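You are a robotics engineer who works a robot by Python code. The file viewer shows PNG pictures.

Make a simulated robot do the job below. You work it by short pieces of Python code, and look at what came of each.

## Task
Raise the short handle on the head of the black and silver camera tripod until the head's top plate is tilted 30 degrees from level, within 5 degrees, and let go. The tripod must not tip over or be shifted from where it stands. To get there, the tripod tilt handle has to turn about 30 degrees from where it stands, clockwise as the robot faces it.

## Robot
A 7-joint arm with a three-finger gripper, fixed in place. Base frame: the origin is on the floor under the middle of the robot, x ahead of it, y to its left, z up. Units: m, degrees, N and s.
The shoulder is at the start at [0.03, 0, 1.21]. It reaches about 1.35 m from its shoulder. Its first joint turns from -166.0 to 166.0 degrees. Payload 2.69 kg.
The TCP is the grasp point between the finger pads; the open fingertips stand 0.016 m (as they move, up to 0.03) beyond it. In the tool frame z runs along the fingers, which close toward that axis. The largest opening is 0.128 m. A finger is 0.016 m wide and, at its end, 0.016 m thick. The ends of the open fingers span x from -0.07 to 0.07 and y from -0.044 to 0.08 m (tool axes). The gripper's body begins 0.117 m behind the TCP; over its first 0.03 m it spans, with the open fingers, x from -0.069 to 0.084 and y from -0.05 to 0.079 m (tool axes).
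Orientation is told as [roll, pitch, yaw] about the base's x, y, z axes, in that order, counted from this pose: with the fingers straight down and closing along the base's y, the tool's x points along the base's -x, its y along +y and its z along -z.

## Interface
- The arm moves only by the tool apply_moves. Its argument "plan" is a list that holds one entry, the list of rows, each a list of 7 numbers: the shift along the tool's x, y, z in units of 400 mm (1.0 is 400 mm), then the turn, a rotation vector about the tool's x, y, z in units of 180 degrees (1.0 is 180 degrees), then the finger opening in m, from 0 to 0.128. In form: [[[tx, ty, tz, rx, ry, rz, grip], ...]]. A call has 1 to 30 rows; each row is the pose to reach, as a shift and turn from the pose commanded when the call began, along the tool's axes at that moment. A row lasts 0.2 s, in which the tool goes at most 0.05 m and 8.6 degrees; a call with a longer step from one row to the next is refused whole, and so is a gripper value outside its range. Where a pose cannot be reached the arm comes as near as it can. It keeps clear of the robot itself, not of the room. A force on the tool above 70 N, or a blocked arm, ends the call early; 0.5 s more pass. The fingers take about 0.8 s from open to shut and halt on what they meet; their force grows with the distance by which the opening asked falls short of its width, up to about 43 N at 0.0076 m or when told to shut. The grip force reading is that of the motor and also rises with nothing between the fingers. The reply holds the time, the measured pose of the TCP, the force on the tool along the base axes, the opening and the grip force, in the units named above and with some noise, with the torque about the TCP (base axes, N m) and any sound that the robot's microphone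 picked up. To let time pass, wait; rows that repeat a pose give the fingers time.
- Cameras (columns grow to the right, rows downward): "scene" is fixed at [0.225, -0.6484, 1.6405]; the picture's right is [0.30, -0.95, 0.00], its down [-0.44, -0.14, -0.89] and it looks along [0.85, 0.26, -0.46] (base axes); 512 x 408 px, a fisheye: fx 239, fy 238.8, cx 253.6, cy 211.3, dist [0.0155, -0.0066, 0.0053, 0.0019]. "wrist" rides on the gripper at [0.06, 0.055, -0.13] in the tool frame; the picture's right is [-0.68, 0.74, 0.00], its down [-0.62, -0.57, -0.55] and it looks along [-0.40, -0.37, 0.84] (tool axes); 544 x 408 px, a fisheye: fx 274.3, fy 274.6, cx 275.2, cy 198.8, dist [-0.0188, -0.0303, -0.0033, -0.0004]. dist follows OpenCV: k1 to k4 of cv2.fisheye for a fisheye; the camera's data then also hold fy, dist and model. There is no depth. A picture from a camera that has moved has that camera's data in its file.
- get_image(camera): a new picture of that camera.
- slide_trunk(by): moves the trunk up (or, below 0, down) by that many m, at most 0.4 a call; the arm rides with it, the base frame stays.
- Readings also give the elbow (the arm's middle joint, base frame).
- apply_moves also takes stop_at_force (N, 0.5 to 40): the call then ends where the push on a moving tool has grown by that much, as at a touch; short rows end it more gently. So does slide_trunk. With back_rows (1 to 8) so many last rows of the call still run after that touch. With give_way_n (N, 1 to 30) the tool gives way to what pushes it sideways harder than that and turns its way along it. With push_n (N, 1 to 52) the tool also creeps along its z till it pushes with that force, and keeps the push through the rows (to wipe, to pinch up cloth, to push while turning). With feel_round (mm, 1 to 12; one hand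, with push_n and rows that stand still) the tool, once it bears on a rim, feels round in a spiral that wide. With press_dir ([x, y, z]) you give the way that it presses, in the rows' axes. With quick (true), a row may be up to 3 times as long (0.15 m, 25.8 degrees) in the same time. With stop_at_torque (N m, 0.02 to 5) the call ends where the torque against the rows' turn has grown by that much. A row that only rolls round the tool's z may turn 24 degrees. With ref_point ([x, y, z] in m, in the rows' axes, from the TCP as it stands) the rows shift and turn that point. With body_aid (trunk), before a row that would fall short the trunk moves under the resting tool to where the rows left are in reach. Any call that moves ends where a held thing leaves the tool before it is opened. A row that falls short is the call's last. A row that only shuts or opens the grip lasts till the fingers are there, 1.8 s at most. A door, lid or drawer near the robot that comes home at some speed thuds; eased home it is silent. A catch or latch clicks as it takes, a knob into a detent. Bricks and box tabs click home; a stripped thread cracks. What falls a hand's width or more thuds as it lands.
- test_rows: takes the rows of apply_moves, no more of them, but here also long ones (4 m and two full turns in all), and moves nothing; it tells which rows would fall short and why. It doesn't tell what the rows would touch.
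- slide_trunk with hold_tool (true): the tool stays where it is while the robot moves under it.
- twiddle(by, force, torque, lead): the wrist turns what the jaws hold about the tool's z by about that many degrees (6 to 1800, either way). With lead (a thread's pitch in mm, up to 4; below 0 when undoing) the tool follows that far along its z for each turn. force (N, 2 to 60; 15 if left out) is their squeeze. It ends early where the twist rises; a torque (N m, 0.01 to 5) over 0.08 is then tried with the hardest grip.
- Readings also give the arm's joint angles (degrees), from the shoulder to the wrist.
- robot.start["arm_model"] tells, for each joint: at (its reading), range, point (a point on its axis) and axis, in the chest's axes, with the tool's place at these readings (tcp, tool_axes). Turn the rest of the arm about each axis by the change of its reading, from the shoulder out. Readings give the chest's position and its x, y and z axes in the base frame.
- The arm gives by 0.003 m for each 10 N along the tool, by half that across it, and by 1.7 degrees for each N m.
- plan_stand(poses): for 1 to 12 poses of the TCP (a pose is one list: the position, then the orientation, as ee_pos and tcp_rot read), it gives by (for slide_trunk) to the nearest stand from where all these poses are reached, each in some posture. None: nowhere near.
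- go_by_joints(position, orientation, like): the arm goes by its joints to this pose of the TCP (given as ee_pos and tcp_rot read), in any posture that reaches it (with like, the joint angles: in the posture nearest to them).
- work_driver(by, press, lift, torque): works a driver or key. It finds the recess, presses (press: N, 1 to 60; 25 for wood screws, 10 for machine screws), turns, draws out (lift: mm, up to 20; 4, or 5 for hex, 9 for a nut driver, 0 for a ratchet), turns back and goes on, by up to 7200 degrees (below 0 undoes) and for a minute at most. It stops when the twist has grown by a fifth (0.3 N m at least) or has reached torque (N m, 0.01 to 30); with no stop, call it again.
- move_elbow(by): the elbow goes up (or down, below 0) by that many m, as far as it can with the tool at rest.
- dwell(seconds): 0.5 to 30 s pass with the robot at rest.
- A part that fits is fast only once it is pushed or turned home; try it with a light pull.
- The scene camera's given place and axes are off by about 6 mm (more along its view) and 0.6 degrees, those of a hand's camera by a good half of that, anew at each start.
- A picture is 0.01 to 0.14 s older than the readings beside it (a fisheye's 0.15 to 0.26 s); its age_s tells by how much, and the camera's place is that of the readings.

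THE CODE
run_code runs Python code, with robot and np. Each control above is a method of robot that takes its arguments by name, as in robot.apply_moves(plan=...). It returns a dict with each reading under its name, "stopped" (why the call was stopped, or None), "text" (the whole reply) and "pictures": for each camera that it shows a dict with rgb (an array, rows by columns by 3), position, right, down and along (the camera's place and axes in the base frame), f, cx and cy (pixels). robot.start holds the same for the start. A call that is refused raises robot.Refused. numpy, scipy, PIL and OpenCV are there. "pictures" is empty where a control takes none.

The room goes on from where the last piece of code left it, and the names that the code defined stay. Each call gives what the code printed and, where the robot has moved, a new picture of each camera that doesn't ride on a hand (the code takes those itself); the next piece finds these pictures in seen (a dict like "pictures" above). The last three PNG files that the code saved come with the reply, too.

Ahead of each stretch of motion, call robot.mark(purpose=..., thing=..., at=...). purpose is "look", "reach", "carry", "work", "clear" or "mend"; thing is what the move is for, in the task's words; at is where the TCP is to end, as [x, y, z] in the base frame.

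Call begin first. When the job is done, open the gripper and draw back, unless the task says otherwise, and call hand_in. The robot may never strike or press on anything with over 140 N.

Request:
begin()

```text
The code runs in /workdir/runs/start0.
clock: 0.0
ee_pos: [0.618, 0.0079, 1.1359]
tcp_rot: [0.0, -0.1, 0.1]
ft_force: [1.0, -0.9, 0.7]
wrist_torque: [0.02, -0.03, 0.03]
gripper_width: 0.128
gripper_force: 0.1
joint angles: [-0.7, -2.7, 32.9, 98.9, 0.0, 50.9, 0.7]
elbow: [0.1936, 0.0018, 1.7029]
trunk travel left (down, up): [-0.157, 0.193]
chest position: [0.0001, 0.0002, 1.2096]
chest axes: [[1.0, 0.0004, -0.0001], [-0.0004, 1.0, 0.0], [0.0001, 0.0, 1.0]]
at 0 s; pictures: scene
```

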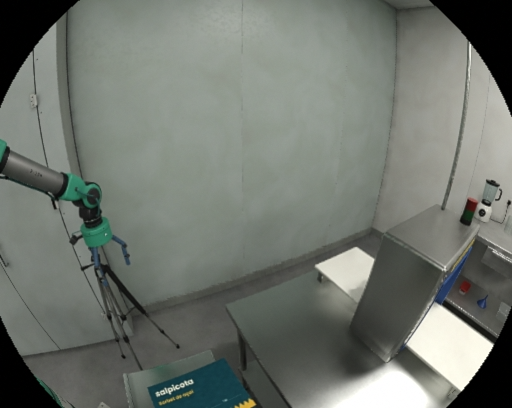

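```python
from PIL import Image
import cv2
print({k:v for k,v in robot.start.items() if k not in ('pictures',)})
s=robot.get_image(camera='scene'); w=robot.get_image(camera='wrist')
print(s['text']); print(w['text'])
S0=s['pictures']['scene']; W0=w['pictures']['wrist']
print({k:v for k,v in S0.items() if k!='rgb'}); print({k:v for k,v in W0.items() if k!='rgb'})
Image.fromarray(S0['rgb']).crop((30,190,230,400)).resize((1000,1050),Image.BICUBIC).save('s0.png')
Image.fromarray(W0['rgb']).resize((1088,816),Image.BICUBIC).save('w0.png')
```

```text
{'stopped': None, 'text': 'clock: 0.0\nee_pos: [0.618, 0.0079, 1.1359]\ntcp_rot: [0.0, -0.1, 0.1]\nft_force: [1.0, -0.9, 0.7]\nwrist_torque: [0.02, -0.03, 0.03]\ngripper_width: 0.128\ngripper_force: 0.1\njoint angles: [-0.7, -2.7, 32.9, 98.9, 0.0, 50.9, 0.7]\nelbow: [0.1936, 0.0018, 1.7029]\ntrunk travel left (down, up): [-0.157, 0.193]\nchest position: [0.0001, 0.0002, 1.2096]\nchest axes: [[1.0, 0.0004, -0.0001], [-0.0004, 1.0, 0.0], [0.0001, 0.0, 1.0]]', 'clock': 0.0, 'ee_pos': [0.618, 0.0079, 1.1359], 'tcp_rot': [0.0, -0.1, 0.1], 'ft_force': [1.0, -0.9, 0.7], 'wrist_torque': [0.02, -0.03, 0.03], 'gripper_width': 0.128, 'gripper_force': 0.1, 'joint angles': [-0.7, -2.7, 32.9, 98.9, 0.0, 50.9, 0.7], 'elbow': [0.1936, 0.0018, 1.7029], 'trunk travel left (down, up)': [-0.157, 0.193], 'chest position': [0.0001, 0.0002, 1.2096], 'chest axes': [[1.0, 0.0004, -0.0001], [-0.0004, 1.0, 0.0], [0.0001, 0.0, 1.0]], 'arm_model': {'at': [-0.72, -2.71, 32.86, 98.94, 0.0, 50.92, 0.7], 'range': [[-164.0, 164.0], [-84.0, 118.0], [-26.0, 95.0], [2.0, 147.0], [-164.0, 164.0], [-115.0, 115.0], [-172.0, 172.0]], 'point': [[0.0299, 0.0, -0.1777], [0.0299, 0.0, 0.0003], [0.0168, -0.0002, 0.2756], [0.1941, 0.002, 0.4913], [0.3489, 0.004, 0.4236], [0.6174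, 0.0074, 0.2055], [0.6175, 0.0074, 0.1355]], 'axis': [[0.0001, 0.0, -1.0], [-0.0126, 0.9999, 0.0], [-0.0126, 0.9999, 0.0], [-0.0126, 0.9999, 0.0], [0.7762, 0.0098, -0.6304], [-0.0126, 0.9999, 0.0], [0.0001, 0.0, -1.0]], 'slides': [False, False, False, False, False, False, False], 'tcp': [0.6175, 0.0074, -0.0745], 'tool_axes': [[-1.0, -0.0005, -0.0001], [-0.0005, 1.0, 0.0], [0.0001, 0.0, -1.0]]}}
taken
taken
{'position': array([ 0.225 , -0.6484,  1.6405]), 'right': array([ 0.2983, -0.9545,  0.    ]), 'down': array([-0.4401, -0.1376, -0.8873]), 'along': array([ 0.8469,  0.2647, -0.4611]), 'f': 239.0, 'cx': 253.6, 'cy': 211.3, 'fy': 238.8, 'dist': array([ 0.0155, -0.0066,  0.0053,  0.0019]), 'model': 'fisheye', 'age_s': 0.212}
{'position': array([0.5572, 0.0615, 1.2644]), 'right': array([ 6.758e-01,  7.371e-01, -1.000e-04]), 'down': array([ 0.6157, -0.5644,  0.5498]), 'along': array([ 0.4052, -0.3716, -0.8353]), 'f': 274.3, 'cx': 275.2, 'cy': 198.8, 'fy': 274.6, 'dist': array([-0.0188, -0.0303, -0.0033, -0.0004]), 'model': 'fisheye', 'age_s': 0.209}
at 0 s; pictures: s0.png, w0.png
```

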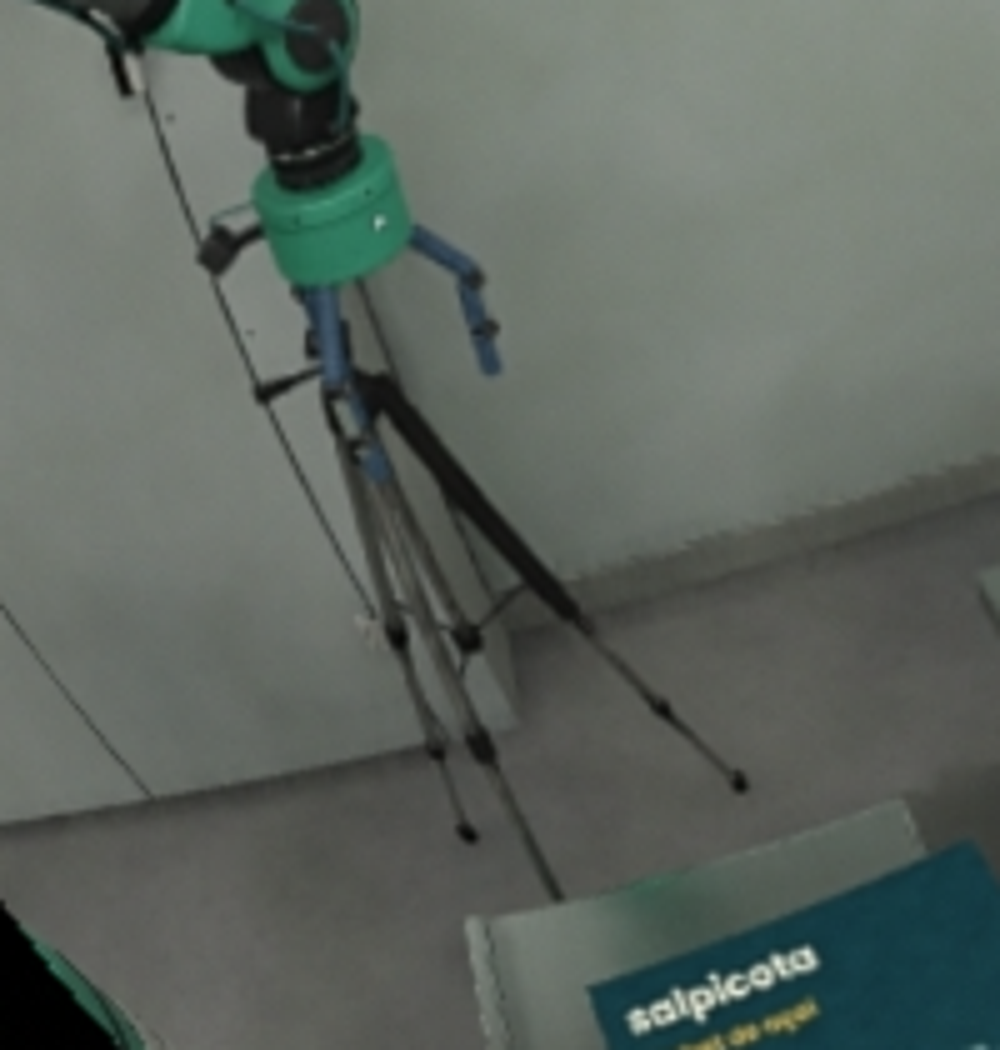

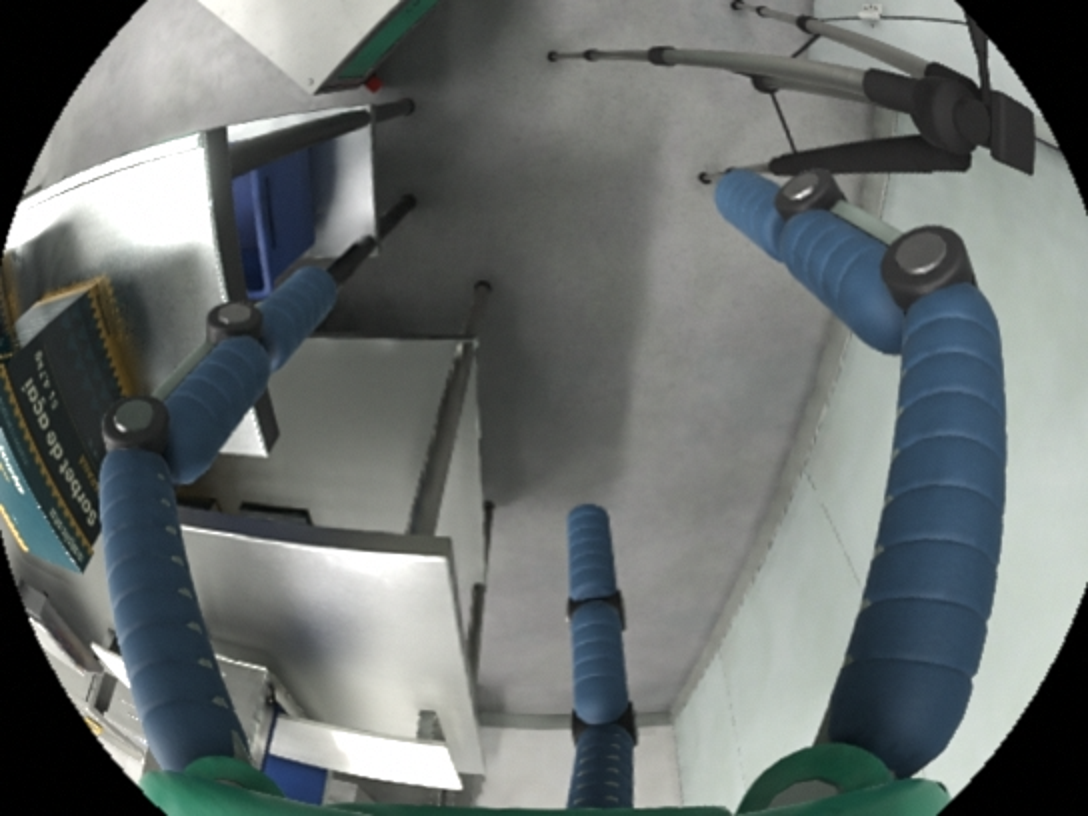

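```python
def Kof(c): return np.array([[c['f'],0,c['cx']],[0,c['fy'],c['cy']],[0,0,1.]])
def Rof(c): return np.stack([c['right'],c['down'],c['along']],1)
def ray(c,u,v):
    xd=(u-c['cx'])/c['f']; yd=(v-c['cy'])/c['fy']; td=np.hypot(xd,yd); k=c['dist']; t=td
    for _ in range(30):
        f=t*(1+k[0]*t**2+k[1]*t**4+k[2]*t**6+k[3]*t**8)-td
        d=1+3*k[0]*t**2+5*k[1]*t**4+7*k[2]*t**6+9*k[3]*t**8
        t-=f/d
    d=np.array([np.sin(t)*xd/td,np.sin(t)*yd/td,np.cos(t)])
    d=Rof(c)@d
    return d/np.linalg.norm(d)
def proj(c,P):
    P=np.atleast_2d(P); q=(P-c['position'])@Rof(c); r=np.hypot(q[:,0],q[:,1]); t=np.arctan2(r,q[:,2]); k=c['dist']
    td=t*(1+k[0]*t**2+k[1]*t**4+k[2]*t**6+k[3]*t**8)
    r=np.maximum(r,1e-12)
    return np.stack([c['cx']+c['f']*td*q[:,0]/r,c['cy']+c['fy']*td*q[:,1]/r],1)
def tri(obs):
    A=np.zeros((3,3));b=np.zeros(3)
    for c,u,v in obs:
        d=ray(c,u,v);M=np.eye(3)-np.outer(d,d);A+=M;b+=M@c['position']
    P=np.linalg.solve(A,b)
    return P,[np.round(proj(c,P)[0]-[u,v],1) for c,u,v in obs]
def onz(c,u,v,z):
    d=ray(c,u,v);return c['position']+d*(z-c['position'][2])/d[2]
def avg(cam,n=8):
    ims=[robot.get_image(camera=cam)['pictures'][cam] for _ in range(n)]
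    c=dict(ims[-1]); c['rgb']=np.mean([i['rgb'].astype(float) for i in ims],0)
    for k in('position','right','down','along'): c[k]=np.mean([i[k] for i in ims],0)
    return c
def crop(c,box,sc,name,gamma=1.0,grid=True,pts=None):
    from PIL import ImageDraw
    a=(np.clip(np.asarray(c['rgb'],float)/255,0,1)**gamma*255).astype(np.uint8)
    im=Image.fromarray(a).crop(box).resize(((box[2]-box[0])*sc,(box[3]-box[1])*sc),Image.BICUBIC)
    d=ImageDraw.Draw(im)
    if grid:
        for x in range((box[0]//10+1)*10,box[2],10):
            X=(x-box[0]+.5)*sc; d.line([(X,0),(X,8)],fill=(255,0,0)); d.text((X+2,8),str(x),fill=(255,0,0))
        for y in range((box[1]//10+1)*10,box[3],10):
            Y=(y-box[1]+.5)*sc; d.line([(0,Y),(8,Y)],fill=(255,0,0)); d.text((10,Y-4),str(y),fill=(255,0,0))
    if pts is not None:
        for u,v in pts:
            X=(u-box[0]+.5)*sc;Y=(v-box[1]+.5)*sc; d.ellipse([X-2,Y-2,X+2,Y+2],fill=(255,255,0))
    im.save(name)
S0=avg('scene');W0=avg('wrist')
print(robot.get_image(camera='scene').keys())
for u,v in [(123,356),(177.2,346)]: print(onz(S0,u,v,0.01))
for u,v in [(276,27.5),(368,2),(351,88.5)]: print(onz(W0,u,v,0.01))
crop(S0,(65,225,135,295),14,'s0.png',0.6)
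crop(W0,(434,0,544,110),9,'w0.png',0.6)
```

```text
dict_keys(['stopped', 'text', 'taken', 'pictures'])
[0.64324807 0.52314007 0.01      ]
[0.9271254  0.17902316 0.01      ]
[0.51356427 0.10604086 0.01      ]
[0.6685255  0.52441357 0.01      ]
[0.95173757 0.17794231 0.01      ]
at 0 s; pictures: s0.png, w0.png
```

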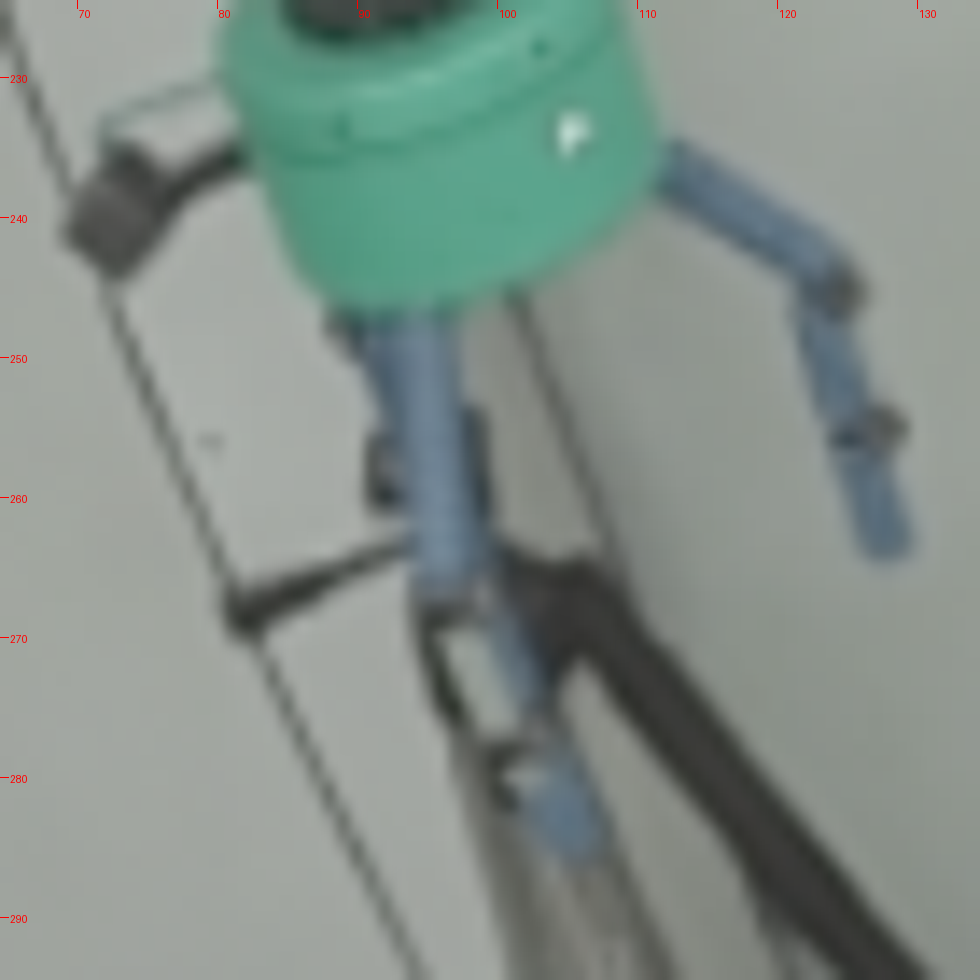

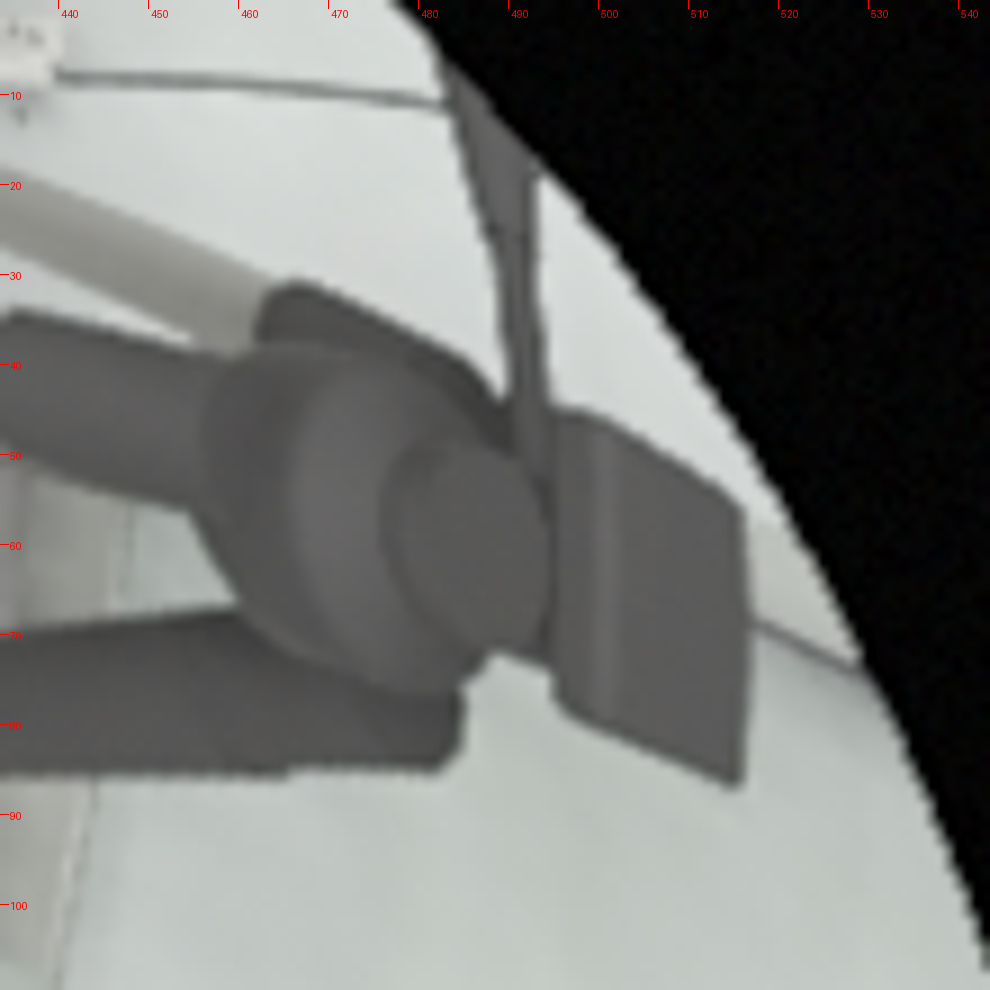

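```python
for uv in [(509,65),(486,60),(470,58),(492,45),(491,30),(488,15),(499,46),(516,56),(516,87),(499,80)]:
    d=ray(W0,*uv); print(uv,np.round(d,3),[np.round(onz(W0,*uv,z),3) for z in (1.0,1.05,1.1)])
for uv in [(82,268),(93,263.5),(95,257),(104,268)]:
    d=ray(S0,*uv); print(uv,np.round(d,3),[np.round(onz(S0,*uv,z),3) for z in (1.0,1.05,1.1)])
n1=np.cross(ray(W0,492.5,45),ray(W0,488,15)); n2=np.cross(ray(S0,82,268),ray(S0,93,263.5))
n1/=np.linalg.norm(n1);n2/=np.linalg.norm(n2)
h=np.cross(n1,n2);print(n1,n2,h/np.linalg.norm(h))
for uv in [(82,268),(93,263.5)]:
    d=ray(S0,*uv); t=(W0['position']-S0['position'])@n1/(d@n1); print(S0['position']+t*d)
print(tri([(W0,509,65),(S0,95,256)]))
print(tri([(W0,382,42),(S0,123.2,317)]))
```

```text
(509, 65) [ 0.446  0.61  -0.654] [array([0.737, 0.308, 1.   ]), array([0.703, 0.261, 1.05 ]), array([0.669, 0.215, 1.1  ])]
(486, 60) [ 0.417  0.55  -0.724] [array([0.709, 0.262, 1.   ]), array([0.681, 0.224, 1.05 ]), array([0.652, 0.186, 1.1  ])]
(470, 58) [ 0.397  0.505 -0.766] [array([0.694, 0.236, 1.   ]), array([0.668, 0.203, 1.05 ]), array([0.642, 0.17 , 1.1  ])]
(492, 45) [ 0.376  0.603 -0.703] [array([0.699, 0.288, 1.   ]), array([0.672, 0.245, 1.05 ]), array([0.645, 0.202, 1.1  ])]
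(491, 30) [ 0.329  0.636 -0.698] [array([0.682, 0.302, 1.   ]), array([0.658, 0.257, 1.05 ]), array([0.635, 0.211, 1.1  ])]
(488, 15) [ 0.279  0.664 -0.694] [array([0.663, 0.315, 1.   ]), array([0.643, 0.267, 1.05 ]), array([0.623, 0.219, 1.1  ])]
(499, 46) [ 0.384  0.623 -0.682] [array([0.706, 0.303, 1.   ]), array([0.678, 0.257, 1.05 ]), array([0.65 , 0.212, 1.1  ])]
(516, 56) [ 0.422  0.655 -0.627] [array([0.735, 0.337, 1.   ]), array([0.701, 0.285, 1.05 ]), array([0.668, 0.233, 1.1  ])]
(516, 87) [ 0.513  0.583 -0.63 ] [array([0.772, 0.306, 1.   ]), array([0.732, 0.26 , 1.05 ]), array([0.691, 0.214, 1.1  ])]
(499, 80) [ 0.484  0.545 -0.685] [array([0.744, 0.272, 1.   ]), array([0.709, 0.232, 1.05 ]), array([0.673, 0.192, 1.1  ])]
(82, 268) [ 0.332  0.782 -0.527] [array([0.628, 0.302, 1.   ]), array([0.597, 0.228, 1.05 ]), array([0.565, 0.153, 1.1  ])]
(93, 263.5) [ 0.376  0.761 -0.529] [array([0.68 , 0.272, 1.   ]), array([0.644, 0.2  , 1.05 ]), array([0.609, 0.128, 1.1  ])]
(95, 257) [ 0.396  0.762 -0.513] [array([0.72 , 0.304, 1.   ]), array([0.682, 0.229, 1.05 ]), array([0.643, 0.155, 1.1  ])]
(104, 268) [ 0.398  0.729 -0.557] [array([0.682, 0.19 , 1.   ]), array([0.647, 0.125, 1.05 ]), array([0.611, 0.059, 1.1  ])]
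[0.40584458 0.57338028 0.71170586] [-0.26625954 -0.45850044 -0.8478698 ] [-0.71078893  0.68753319 -0.14858405]
[0.66276111 0.3826599  0.94546465]
[0.71110404 0.33589866 0.9555703 ]
(array([0.72376248, 0.29639137, 1.01110088]), [array([-2. , -3.7]), array([ 0.6, -0.9])])
(array([0.71290992, 0.27444175, 0.58299319]), [array([-1.4, -3.7]), array([ 1.3, -1.1])])
at 0 s; pictures: none, as the robot has not moved
```

```python
from scipy.spatial.transform import Rotation as Ro, Slerp
R0=np.diag([-1.,1,-1])
def Rfrom(rpy): return Ro.from_euler('xyz',rpy,degrees=True).as_matrix()@R0
def rpyof(R): return Ro.from_matrix(R@R0.T).as_euler('xyz',degrees=True)
cmdP=np.array([0.6177,0.0078,1.1353]); cmdR=Rfrom([0,0,0.03]); cmdG=0.128
def row(P,R,g,P0=None,Rb=None):
    P0=cmdP if P0 is None else P0; Rb=cmdR if Rb is None else Rb
    return [float(x) for x in list(Rb.T@(P-P0)/0.4)+list(Ro.from_matrix(Rb.T@R).as_rotvec()/np.pi)+[g]]
def line(Pa,Ra,ga,Pb,Rb,gb,n,ease=True):
    sl=Slerp([0,1],Ro.from_matrix([Ra,Rb])); out=[]
    for i in range(1,n+1):
        t=i/n
        if ease: t=0.5*t+0.5*(3*t*t-2*t**3)
        t=min(t,1.0)
        out.append((Pa+(Pb-Pa)*t,sl(t).as_matrix(),ga+(gb-ga)*t))
    return out
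def toolR(az,slope=0,pitch=0):
    a=np.array([np.cos(np.radians(az)),np.sin(np.radians(az)),0]); h=np.array([-a[1],a[0],0]); up=np.array([0,0,1.])
    R=np.stack([h,up,a],1)
    return R@Ro.from_euler('z',slope,degrees=True).as_matrix()@Ro.from_euler('x',pitch,degrees=True).as_matrix()
for pitch in (0,15,30):
    Rg=toolR(49,-10,pitch); G=np.array([0.64,0.345,0.98]); Pre=G-0.11*Rg[:,2]
    H=np.array([0.712,0.28,1.0]); ax=toolR(49)[:,2]; Q=Ro.from_rotvec(ax*np.radians(30)).as_matrix()
    path=line(cmdP,cmdR,cmdG,Pre,Rg,0.08,16)+line(Pre,Rg,.08,G,Rg,.08,4)+line(G,Rg,.08,H+Q@(G-H),Q@Rg,.08,6)
    print(pitch,np.round(Rg[:,2],2),np.round(H+Q@(G-H),3),rpyof(Rg))
    print(robot.test_rows(plan=[[row(*p) for p in path]])['text'])
```

```text
0 [0.66 0.75 0.  ] [0.642 0.343 1.031] [ 90. -10. -41.]
every row is in reach
15 [ 0.67  0.7  -0.25] [0.642 0.343 1.031] [ 75. -10. -41.]
every row is in reach
30 [ 0.63  0.6  -0.49] [0.642 0.343 1.031] [ 60. -10. -41.]
every row is in reach
at 0 s; pictures: scene
```

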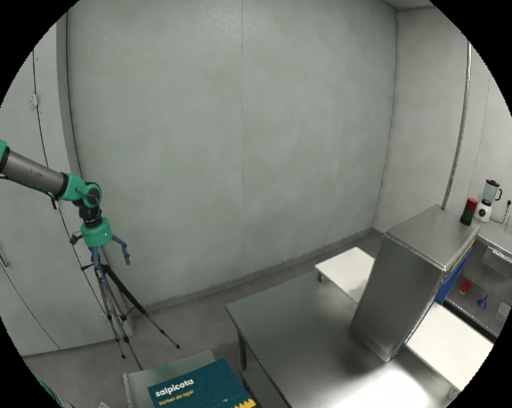

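```python
Rc_t=cmdR.T@Rof(W0); pc_t=cmdR.T@(W0['position']-cmdP); print(Rc_t,pc_t)
def camat(P,R):
    c=dict(W0); c['position']=P+R@pc_t; M=R@Rc_t; c['right'],c['down'],c['along']=M[:,0],M[:,1],M[:,2]; return c
Rg=toolR(49,-10,0); G=np.array([0.64,0.34,0.985]); Pre=G-0.11*Rg[:,2]
path=line(cmdP,cmdR,cmdG,Pre,Rg,0.128,10,False)
for p in path:
    print(np.round(p[0],3),np.round(proj(camat(p[0],p[1]),np.array([[0.71,0.275,1.04],[0.71,0.275,1.0],[0.62,0.355,0.98]]))).tolist())
```

```text
[[-6.76185852e-01 -6.15404396e-01 -4.05005375e-01]
 [ 7.36746051e-01 -5.64722302e-01 -3.71812111e-01]
 [ 1.00000000e-04 -5.49800000e-01  8.35300000e-01]] [ 0.06047187  0.05373167 -0.1291    ]
[0.613 0.033 1.12 ] [[480.0, 62.0], [458.0, 57.0], [439.0, -23.0]]
[0.608 0.058 1.105] [[451.0, 66.0], [427.0, 62.0], [404.0, -22.0]]
[0.603 0.083 1.09 ] [[425.0, 75.0], [398.0, 73.0], [371.0, -15.0]]
[0.598 0.107 1.075] [[402.0, 87.0], [374.0, 87.0], [340.0, -4.0]]
[0.593 0.132 1.06 ] [[384.0, 102.0], [354.0, 104.0], [312.0, 10.0]]
[0.588 0.157 1.045] [[372.0, 119.0], [339.0, 123.0], [289.0, 27.0]]
[0.583 0.182 1.03 ] [[364.0, 136.0], [330.0, 143.0], [271.0, 47.0]]
[0.578 0.207 1.015] [[362.0, 153.0], [327.0, 163.0], [259.0, 67.0]]
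[0.573 0.232 1.   ] [[365.0, 168.0], [330.0, 182.0], [254.0, 89.0]]
[0.568 0.257 0.985] [[371.0, 180.0], [338.0, 197.0], [257.0, 110.0]]
at 0 s; pictures: none, as the robot has not moved
```

```python
def go(path,**kw):
    global cmdP,cmdR,cmdG
    r=robot.apply_moves(plan=[[row(*p) for p in path]],**kw)
    print(r['text'])
    if r['stopped'] is None: cmdP,cmdR,cmdG=path[-1]
    else: cmdP=np.array(r['ee_pos']);cmdR=Rfrom(r['tcp_rot']);cmdG=path[-1][2]
    print('cmd',np.round(cmdP,4),np.round(rpyof(cmdR),2))
    return r
P1,R1,_=path[6]
robot.mark(purpose='reach',thing='tripod tilt handle',at=[float(x) for x in G])
r=go(line(cmdP,cmdR,cmdG,P1,R1,0.128,12))
W1=avg('wrist');S1=avg('scene')
crop(W1,(0,0,544,408),2,'w1.png',0.8,False)
crop(W1,(240,20,420,200),6,'w1c.png',0.6)
crop(S1,(65,225,135,295),14,'s1.png',0.6)
```

```text
clock: 2.9
ee_pos: [0.5832, 0.1814, 1.0282]
tcp_rot: [62.2, -14.3, -27.6]
ft_force: [0.5, -0.4, -0.1]
wrist_torque: [0.03, 0.0, 0.0]
gripper_width: 0.128
gripper_force: 0.0
joint angles: [3.1, -23.0, 76.9, 99.4, 106.1, 51.9, -77.1]
elbow: [0.1682, -0.0089, 1.5894]
joints allow a turn about the tool's z of: [270.0, -100.0]
trunk travel left (down, up): [-0.157, 0.193]
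chest position: [0.0002, 0.0001, 1.2096]
chest axes: [[1.0, 0.0004, -0.0002], [-0.0004, 1.0, 0.0001], [0.0002, -0.0001, 1.0]]
cmd [0.5828 0.1822 1.0301] [ 62.45 -14.27 -27.66]
at 3 s; pictures: scene, w1.png, w1c.png, s1.png
```

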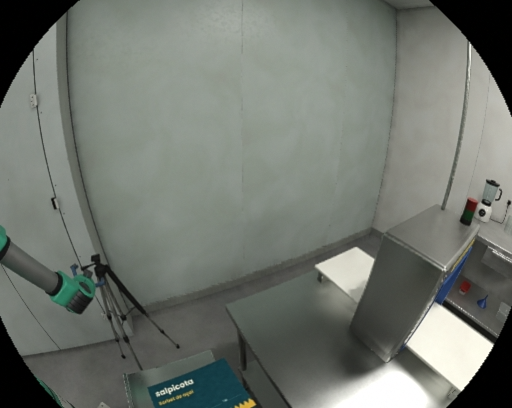

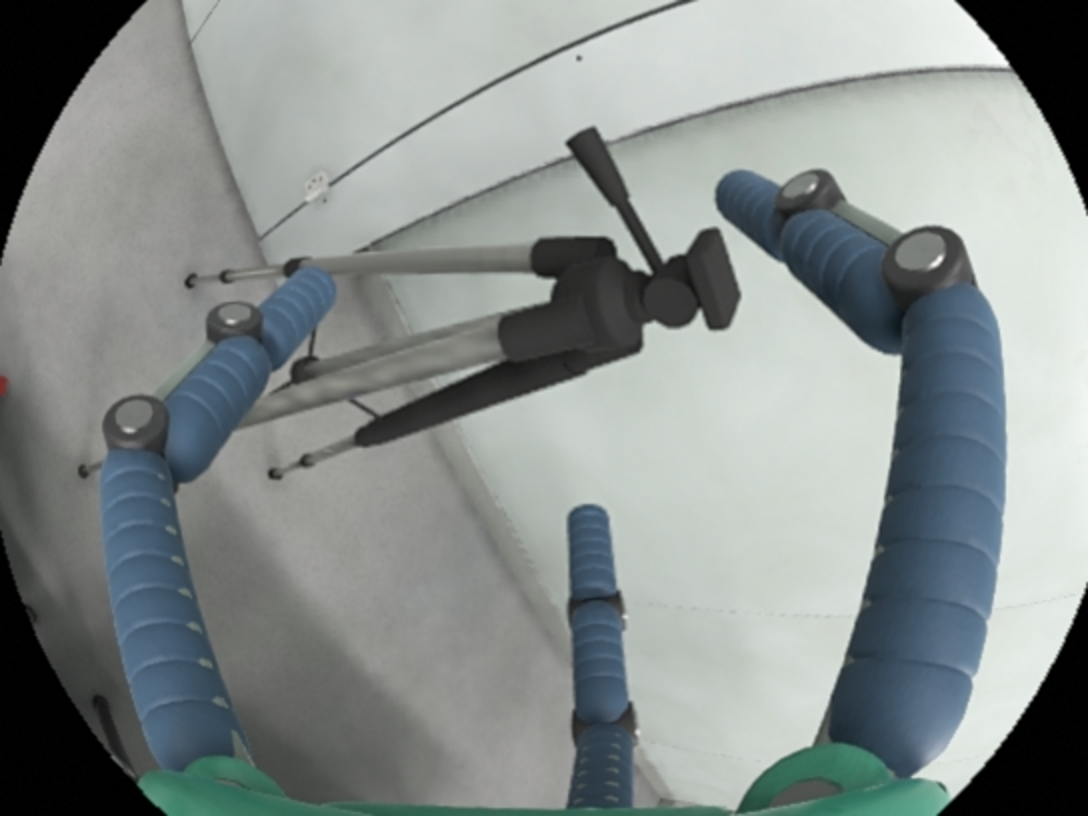

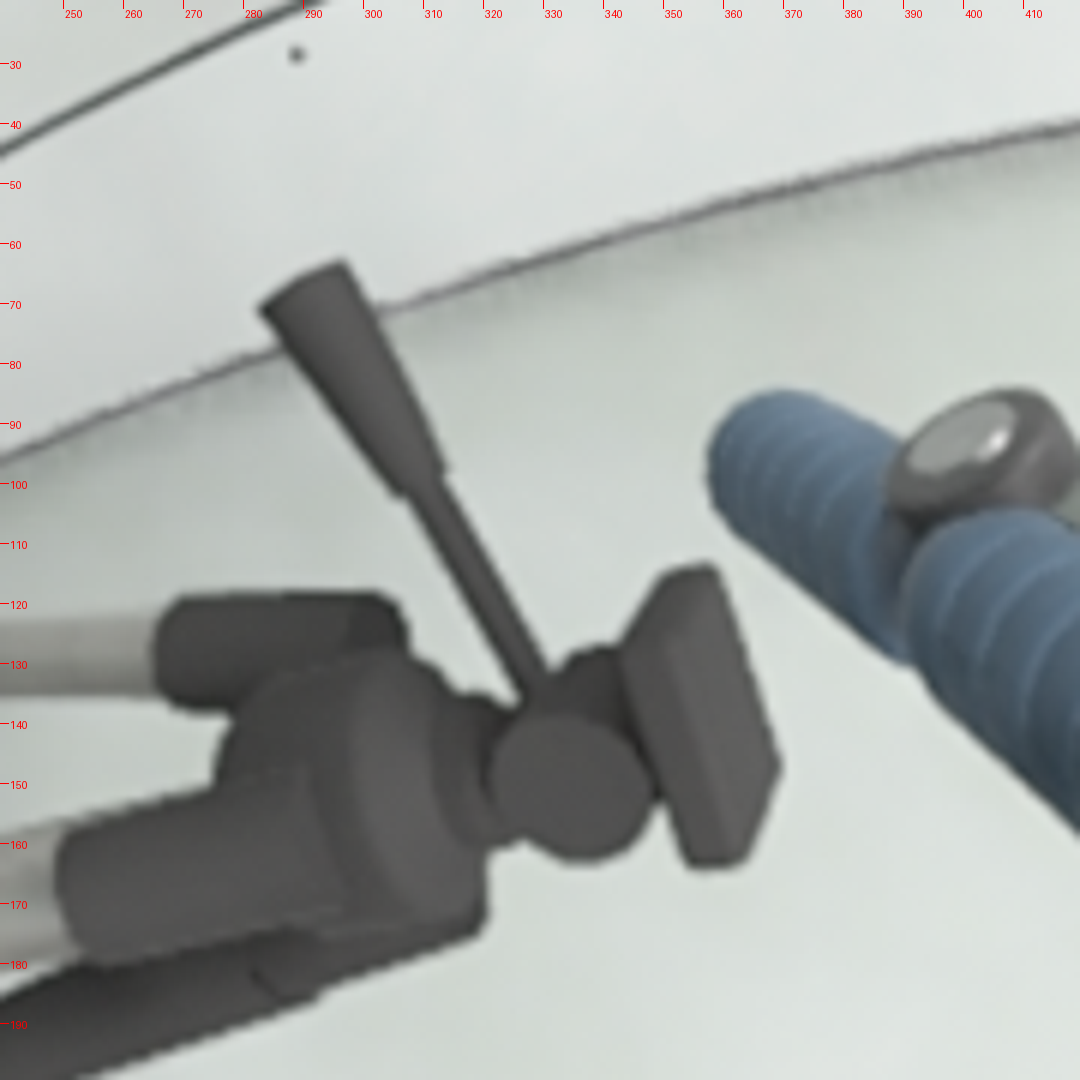

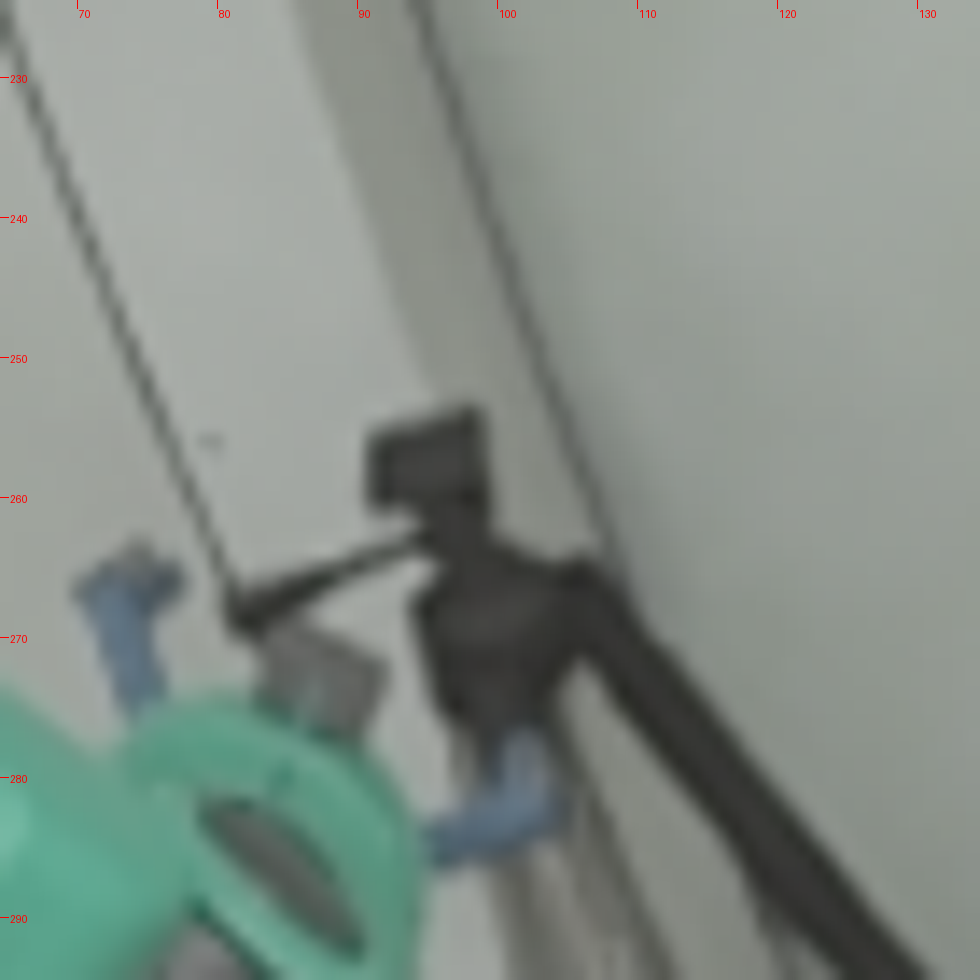

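```python
np.set_printoptions(precision=4,suppress=True)
print('disc',tri([(W0,485.3,60),(W1,334.7,151)]))
print('gripstart',tri([(W0,490.7,27.5),(W1,309.5,100)]))
print('end',tri([(S1,81.3,268.5),(W1,290,67)]))
print('plate far handle side',tri([(W0,516,56),(W1,358.5,113.5)]))
print('plate far other',tri([(W0,516,87),(W1,370,147)]))
print('plate near other',tri([(W0,501,80.5),(W1,363,163)]))
print('plate near handle side',tri([(W0,501,46.5),(W1,350,126)]))
print('feet')
for a,b in [((276,27.5),(41.5,235.5)),((368,2),(95,140.5)),((351,88.5),(137,236.5))]:
    print(tri([(W0,*a),(W1,*b)]),onz(W1,*b,0.01),onz(W0,*a,0.01))
crop(W1,(300,100,380,180),13,'w1c.png',0.5)
a=np.clip((W0['rgb'][0:100,450:530].mean(2)-25)*6,0,255).astype(np.uint8); Image.fromarray(a).resize((800,1000),Image.BICUBIC).save('a.png')
a=np.clip((W1['rgb'][55:180,275:380].mean(2)-15)*6,0,255).astype(np.uint8); Image.fromarray(a).resize((840,1000),Image.BICUBIC).save('b.png')
```

```text
disc (array([0.7048, 0.2582, 1.0075]), [array([ 1.3, -0.7]), array([-0.9,  2.1])])
gripstart (array([0.6845, 0.3172, 0.988 ]), [array([ 0.4, -0.3]), array([-0.4,  0.9])])
end (array([0.6294, 0.3177, 0.9956]), [array([-0.7, -0.9]), array([-3.7,  3.5])])
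plate far handle side (array([0.7121, 0.3031, 1.0342]), [array([ 0.4, -0.3]), array([-0.3,  0.8])])
plate far other (array([0.7445, 0.2762, 1.0345]), [array([ 0.7, -0.4]), array([-0.5,  1.1])])
plate near other (array([0.7233, 0.2497, 1.0328]), [array([ 0.3, -0.1]), array([-0.2,  0.4])])
plate near handle side (array([0.6898, 0.277 , 1.0326]), [array([0., 0.]), array([0., 0.])])
feet
(array([0.5181, 0.1094, 0.0432]), [array([ 1.3, -0.1]), array([-0.9,  1.1])]) [0.523  0.1131 0.01  ] [0.5136 0.106  0.01  ]
(array([0.6657, 0.5139, 0.0522]), [array([ 0.9, -0.3]), array([-0.6,  1.1])]) [0.6746 0.5338 0.01  ] [0.6685 0.5244 0.01  ]
(array([0.9478, 0.1838, 0.0332]), [array([ 1.7, -0.5]), array([-1. ,  1.8])]) [0.9617 0.1928 0.01  ] [0.9517 0.1779 0.01  ]
at 3 s; pictures: w1c.png, a.png, b.png
```

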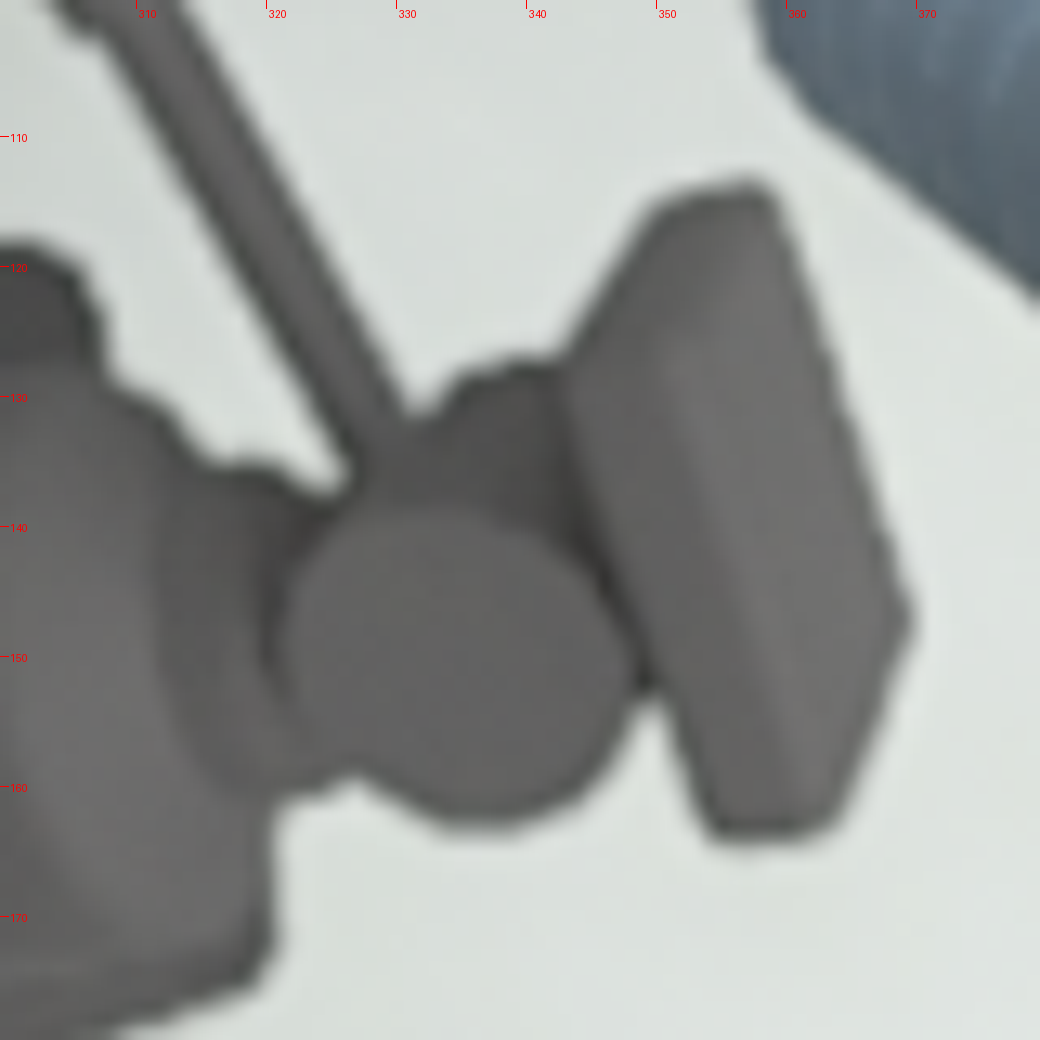

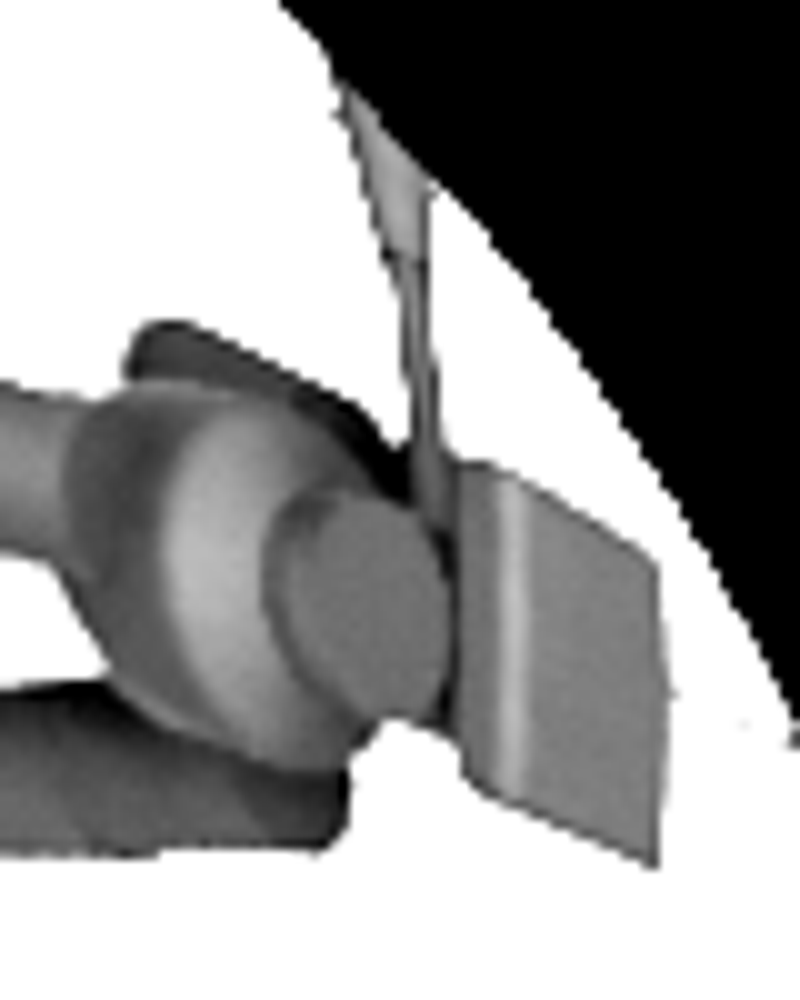

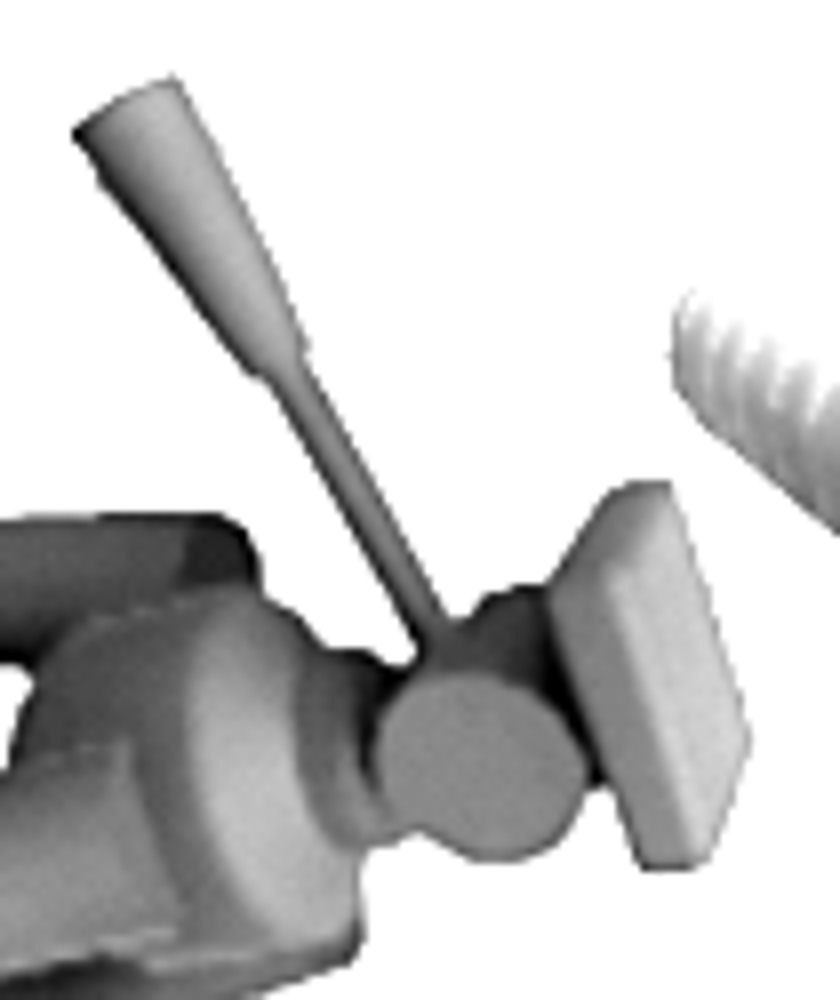

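```python
H=np.array([0.718,0.276,1.006]); Rz=toolR(50.3); h,up,ax=Rz.T
def onplane(c,u,v,P,n):
    d=ray(c,u,v); return c['position']+d*((P-c['position'])@n)/(d@n)
for off in (0,0.005,0.01):
    print(off,[Rz.T@(onplane(c,u,v,H+off*ax,ax)-H) for c,u,v in [(W1,290,67),(W1,309.5,100),(W0,490.3,25.3),(W1,328,133),(W0,492,42)]])
Rg=toolR(50.3,-15,0); G=H+0.074*h-0.02*up; Pre=G-0.105*ax
c=camat(Pre,Rg)
print(G,Pre,proj(c,np.array([H,H+0.03*up+0.022*h,H+0.03*up-0.022*h,G,H+0.095*h-0.026*up])))
for g in (0.128,0.1,0.08,0.06):
    print(g,proj(c,Pre+Rg@np.array([0,g/2+0.008,0.012])))
```

```text
0 [array([ 0.0957, -0.0174, -0.    ]), array([ 0.055 , -0.0122, -0.    ]), array([ 0.0523, -0.0092,  0.    ]), array([ 0.0138, -0.0066,  0.    ]), array([ 0.0274, -0.0086,  0.    ])]
0.005 [array([ 0.0955, -0.0199,  0.005 ]), array([ 0.054 , -0.0146,  0.005 ]), array([ 0.0536, -0.0142,  0.005 ]), array([ 0.0121, -0.0089,  0.005 ]), array([ 0.0282, -0.0136,  0.005 ])]
0.01 [array([ 0.0953, -0.0224,  0.01  ]), array([ 0.053, -0.017,  0.01 ]), array([ 0.0548, -0.0192,  0.01  ]), array([ 0.0103, -0.0112,  0.01  ]), array([ 0.0289, -0.0186,  0.01  ])]
[0.6611 0.3233 0.986 ] [0.594  0.2425 0.986 ] [[328.3632 184.7461]
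 [348.2636 154.7832]
 [362.0514 189.7604]
 [276.6831 130.3844]
 [259.5269 113.637 ]]
0.128 [[375.1477 105.5249]]
0.1 [[355.8108 120.4396]]
0.08 [[341.8471 131.2728]]
0.06 [[327.9159 142.1306]]
at 3 s; pictures: none, as the robot has not moved
```

```python
Rg=toolR(50.3,-10,0); G=H+0.074*h-0.021*up+0.005*ax; Pre=G-0.11*ax
robot.mark(purpose='reach',thing='tripod tilt handle',at=[float(x) for x in G])
r=go(line(cmdP,cmdR,cmdG,Pre,Rg,0.128,6))
W2=avg('wrist',12);S2=avg('scene')
crop(W2,(0,0,544,408),2,'w2.png',0.8,False)
crop(W2,(245,90,385,230),7,'w2c.png',0.55)
```

```text
clock: 4.6
ee_pos: [0.5945, 0.2409, 0.9857]
tcp_rot: [89.9, -10.0, -39.7]
ft_force: [-0.4, 0.5, 0.1]
wrist_torque: [-0.01, 0.01, 0.01]
gripper_width: 0.128
gripper_force: 0.0
joint angles: [-3.9, -2.7, 83.9, 90.2, 133.2, 84.0, -93.8]
elbow: [0.295, 0.0192, 1.485]
joints allow a turn about the tool's z of: [280.0, -80.0]
trunk travel left (down, up): [-0.157, 0.193]
chest position: [-0.0001, 0.0001, 1.2093]
chest axes: [[1.0, 0.0004, 0.0001], [-0.0004, 1.0, 0.0001], [-0.0001, -0.0001, 1.0]]
cmd [0.594  0.2425 0.985 ] [ 90.  -10.  -39.7]
at 5 s; pictures: scene, w2.png, w2c.png
```

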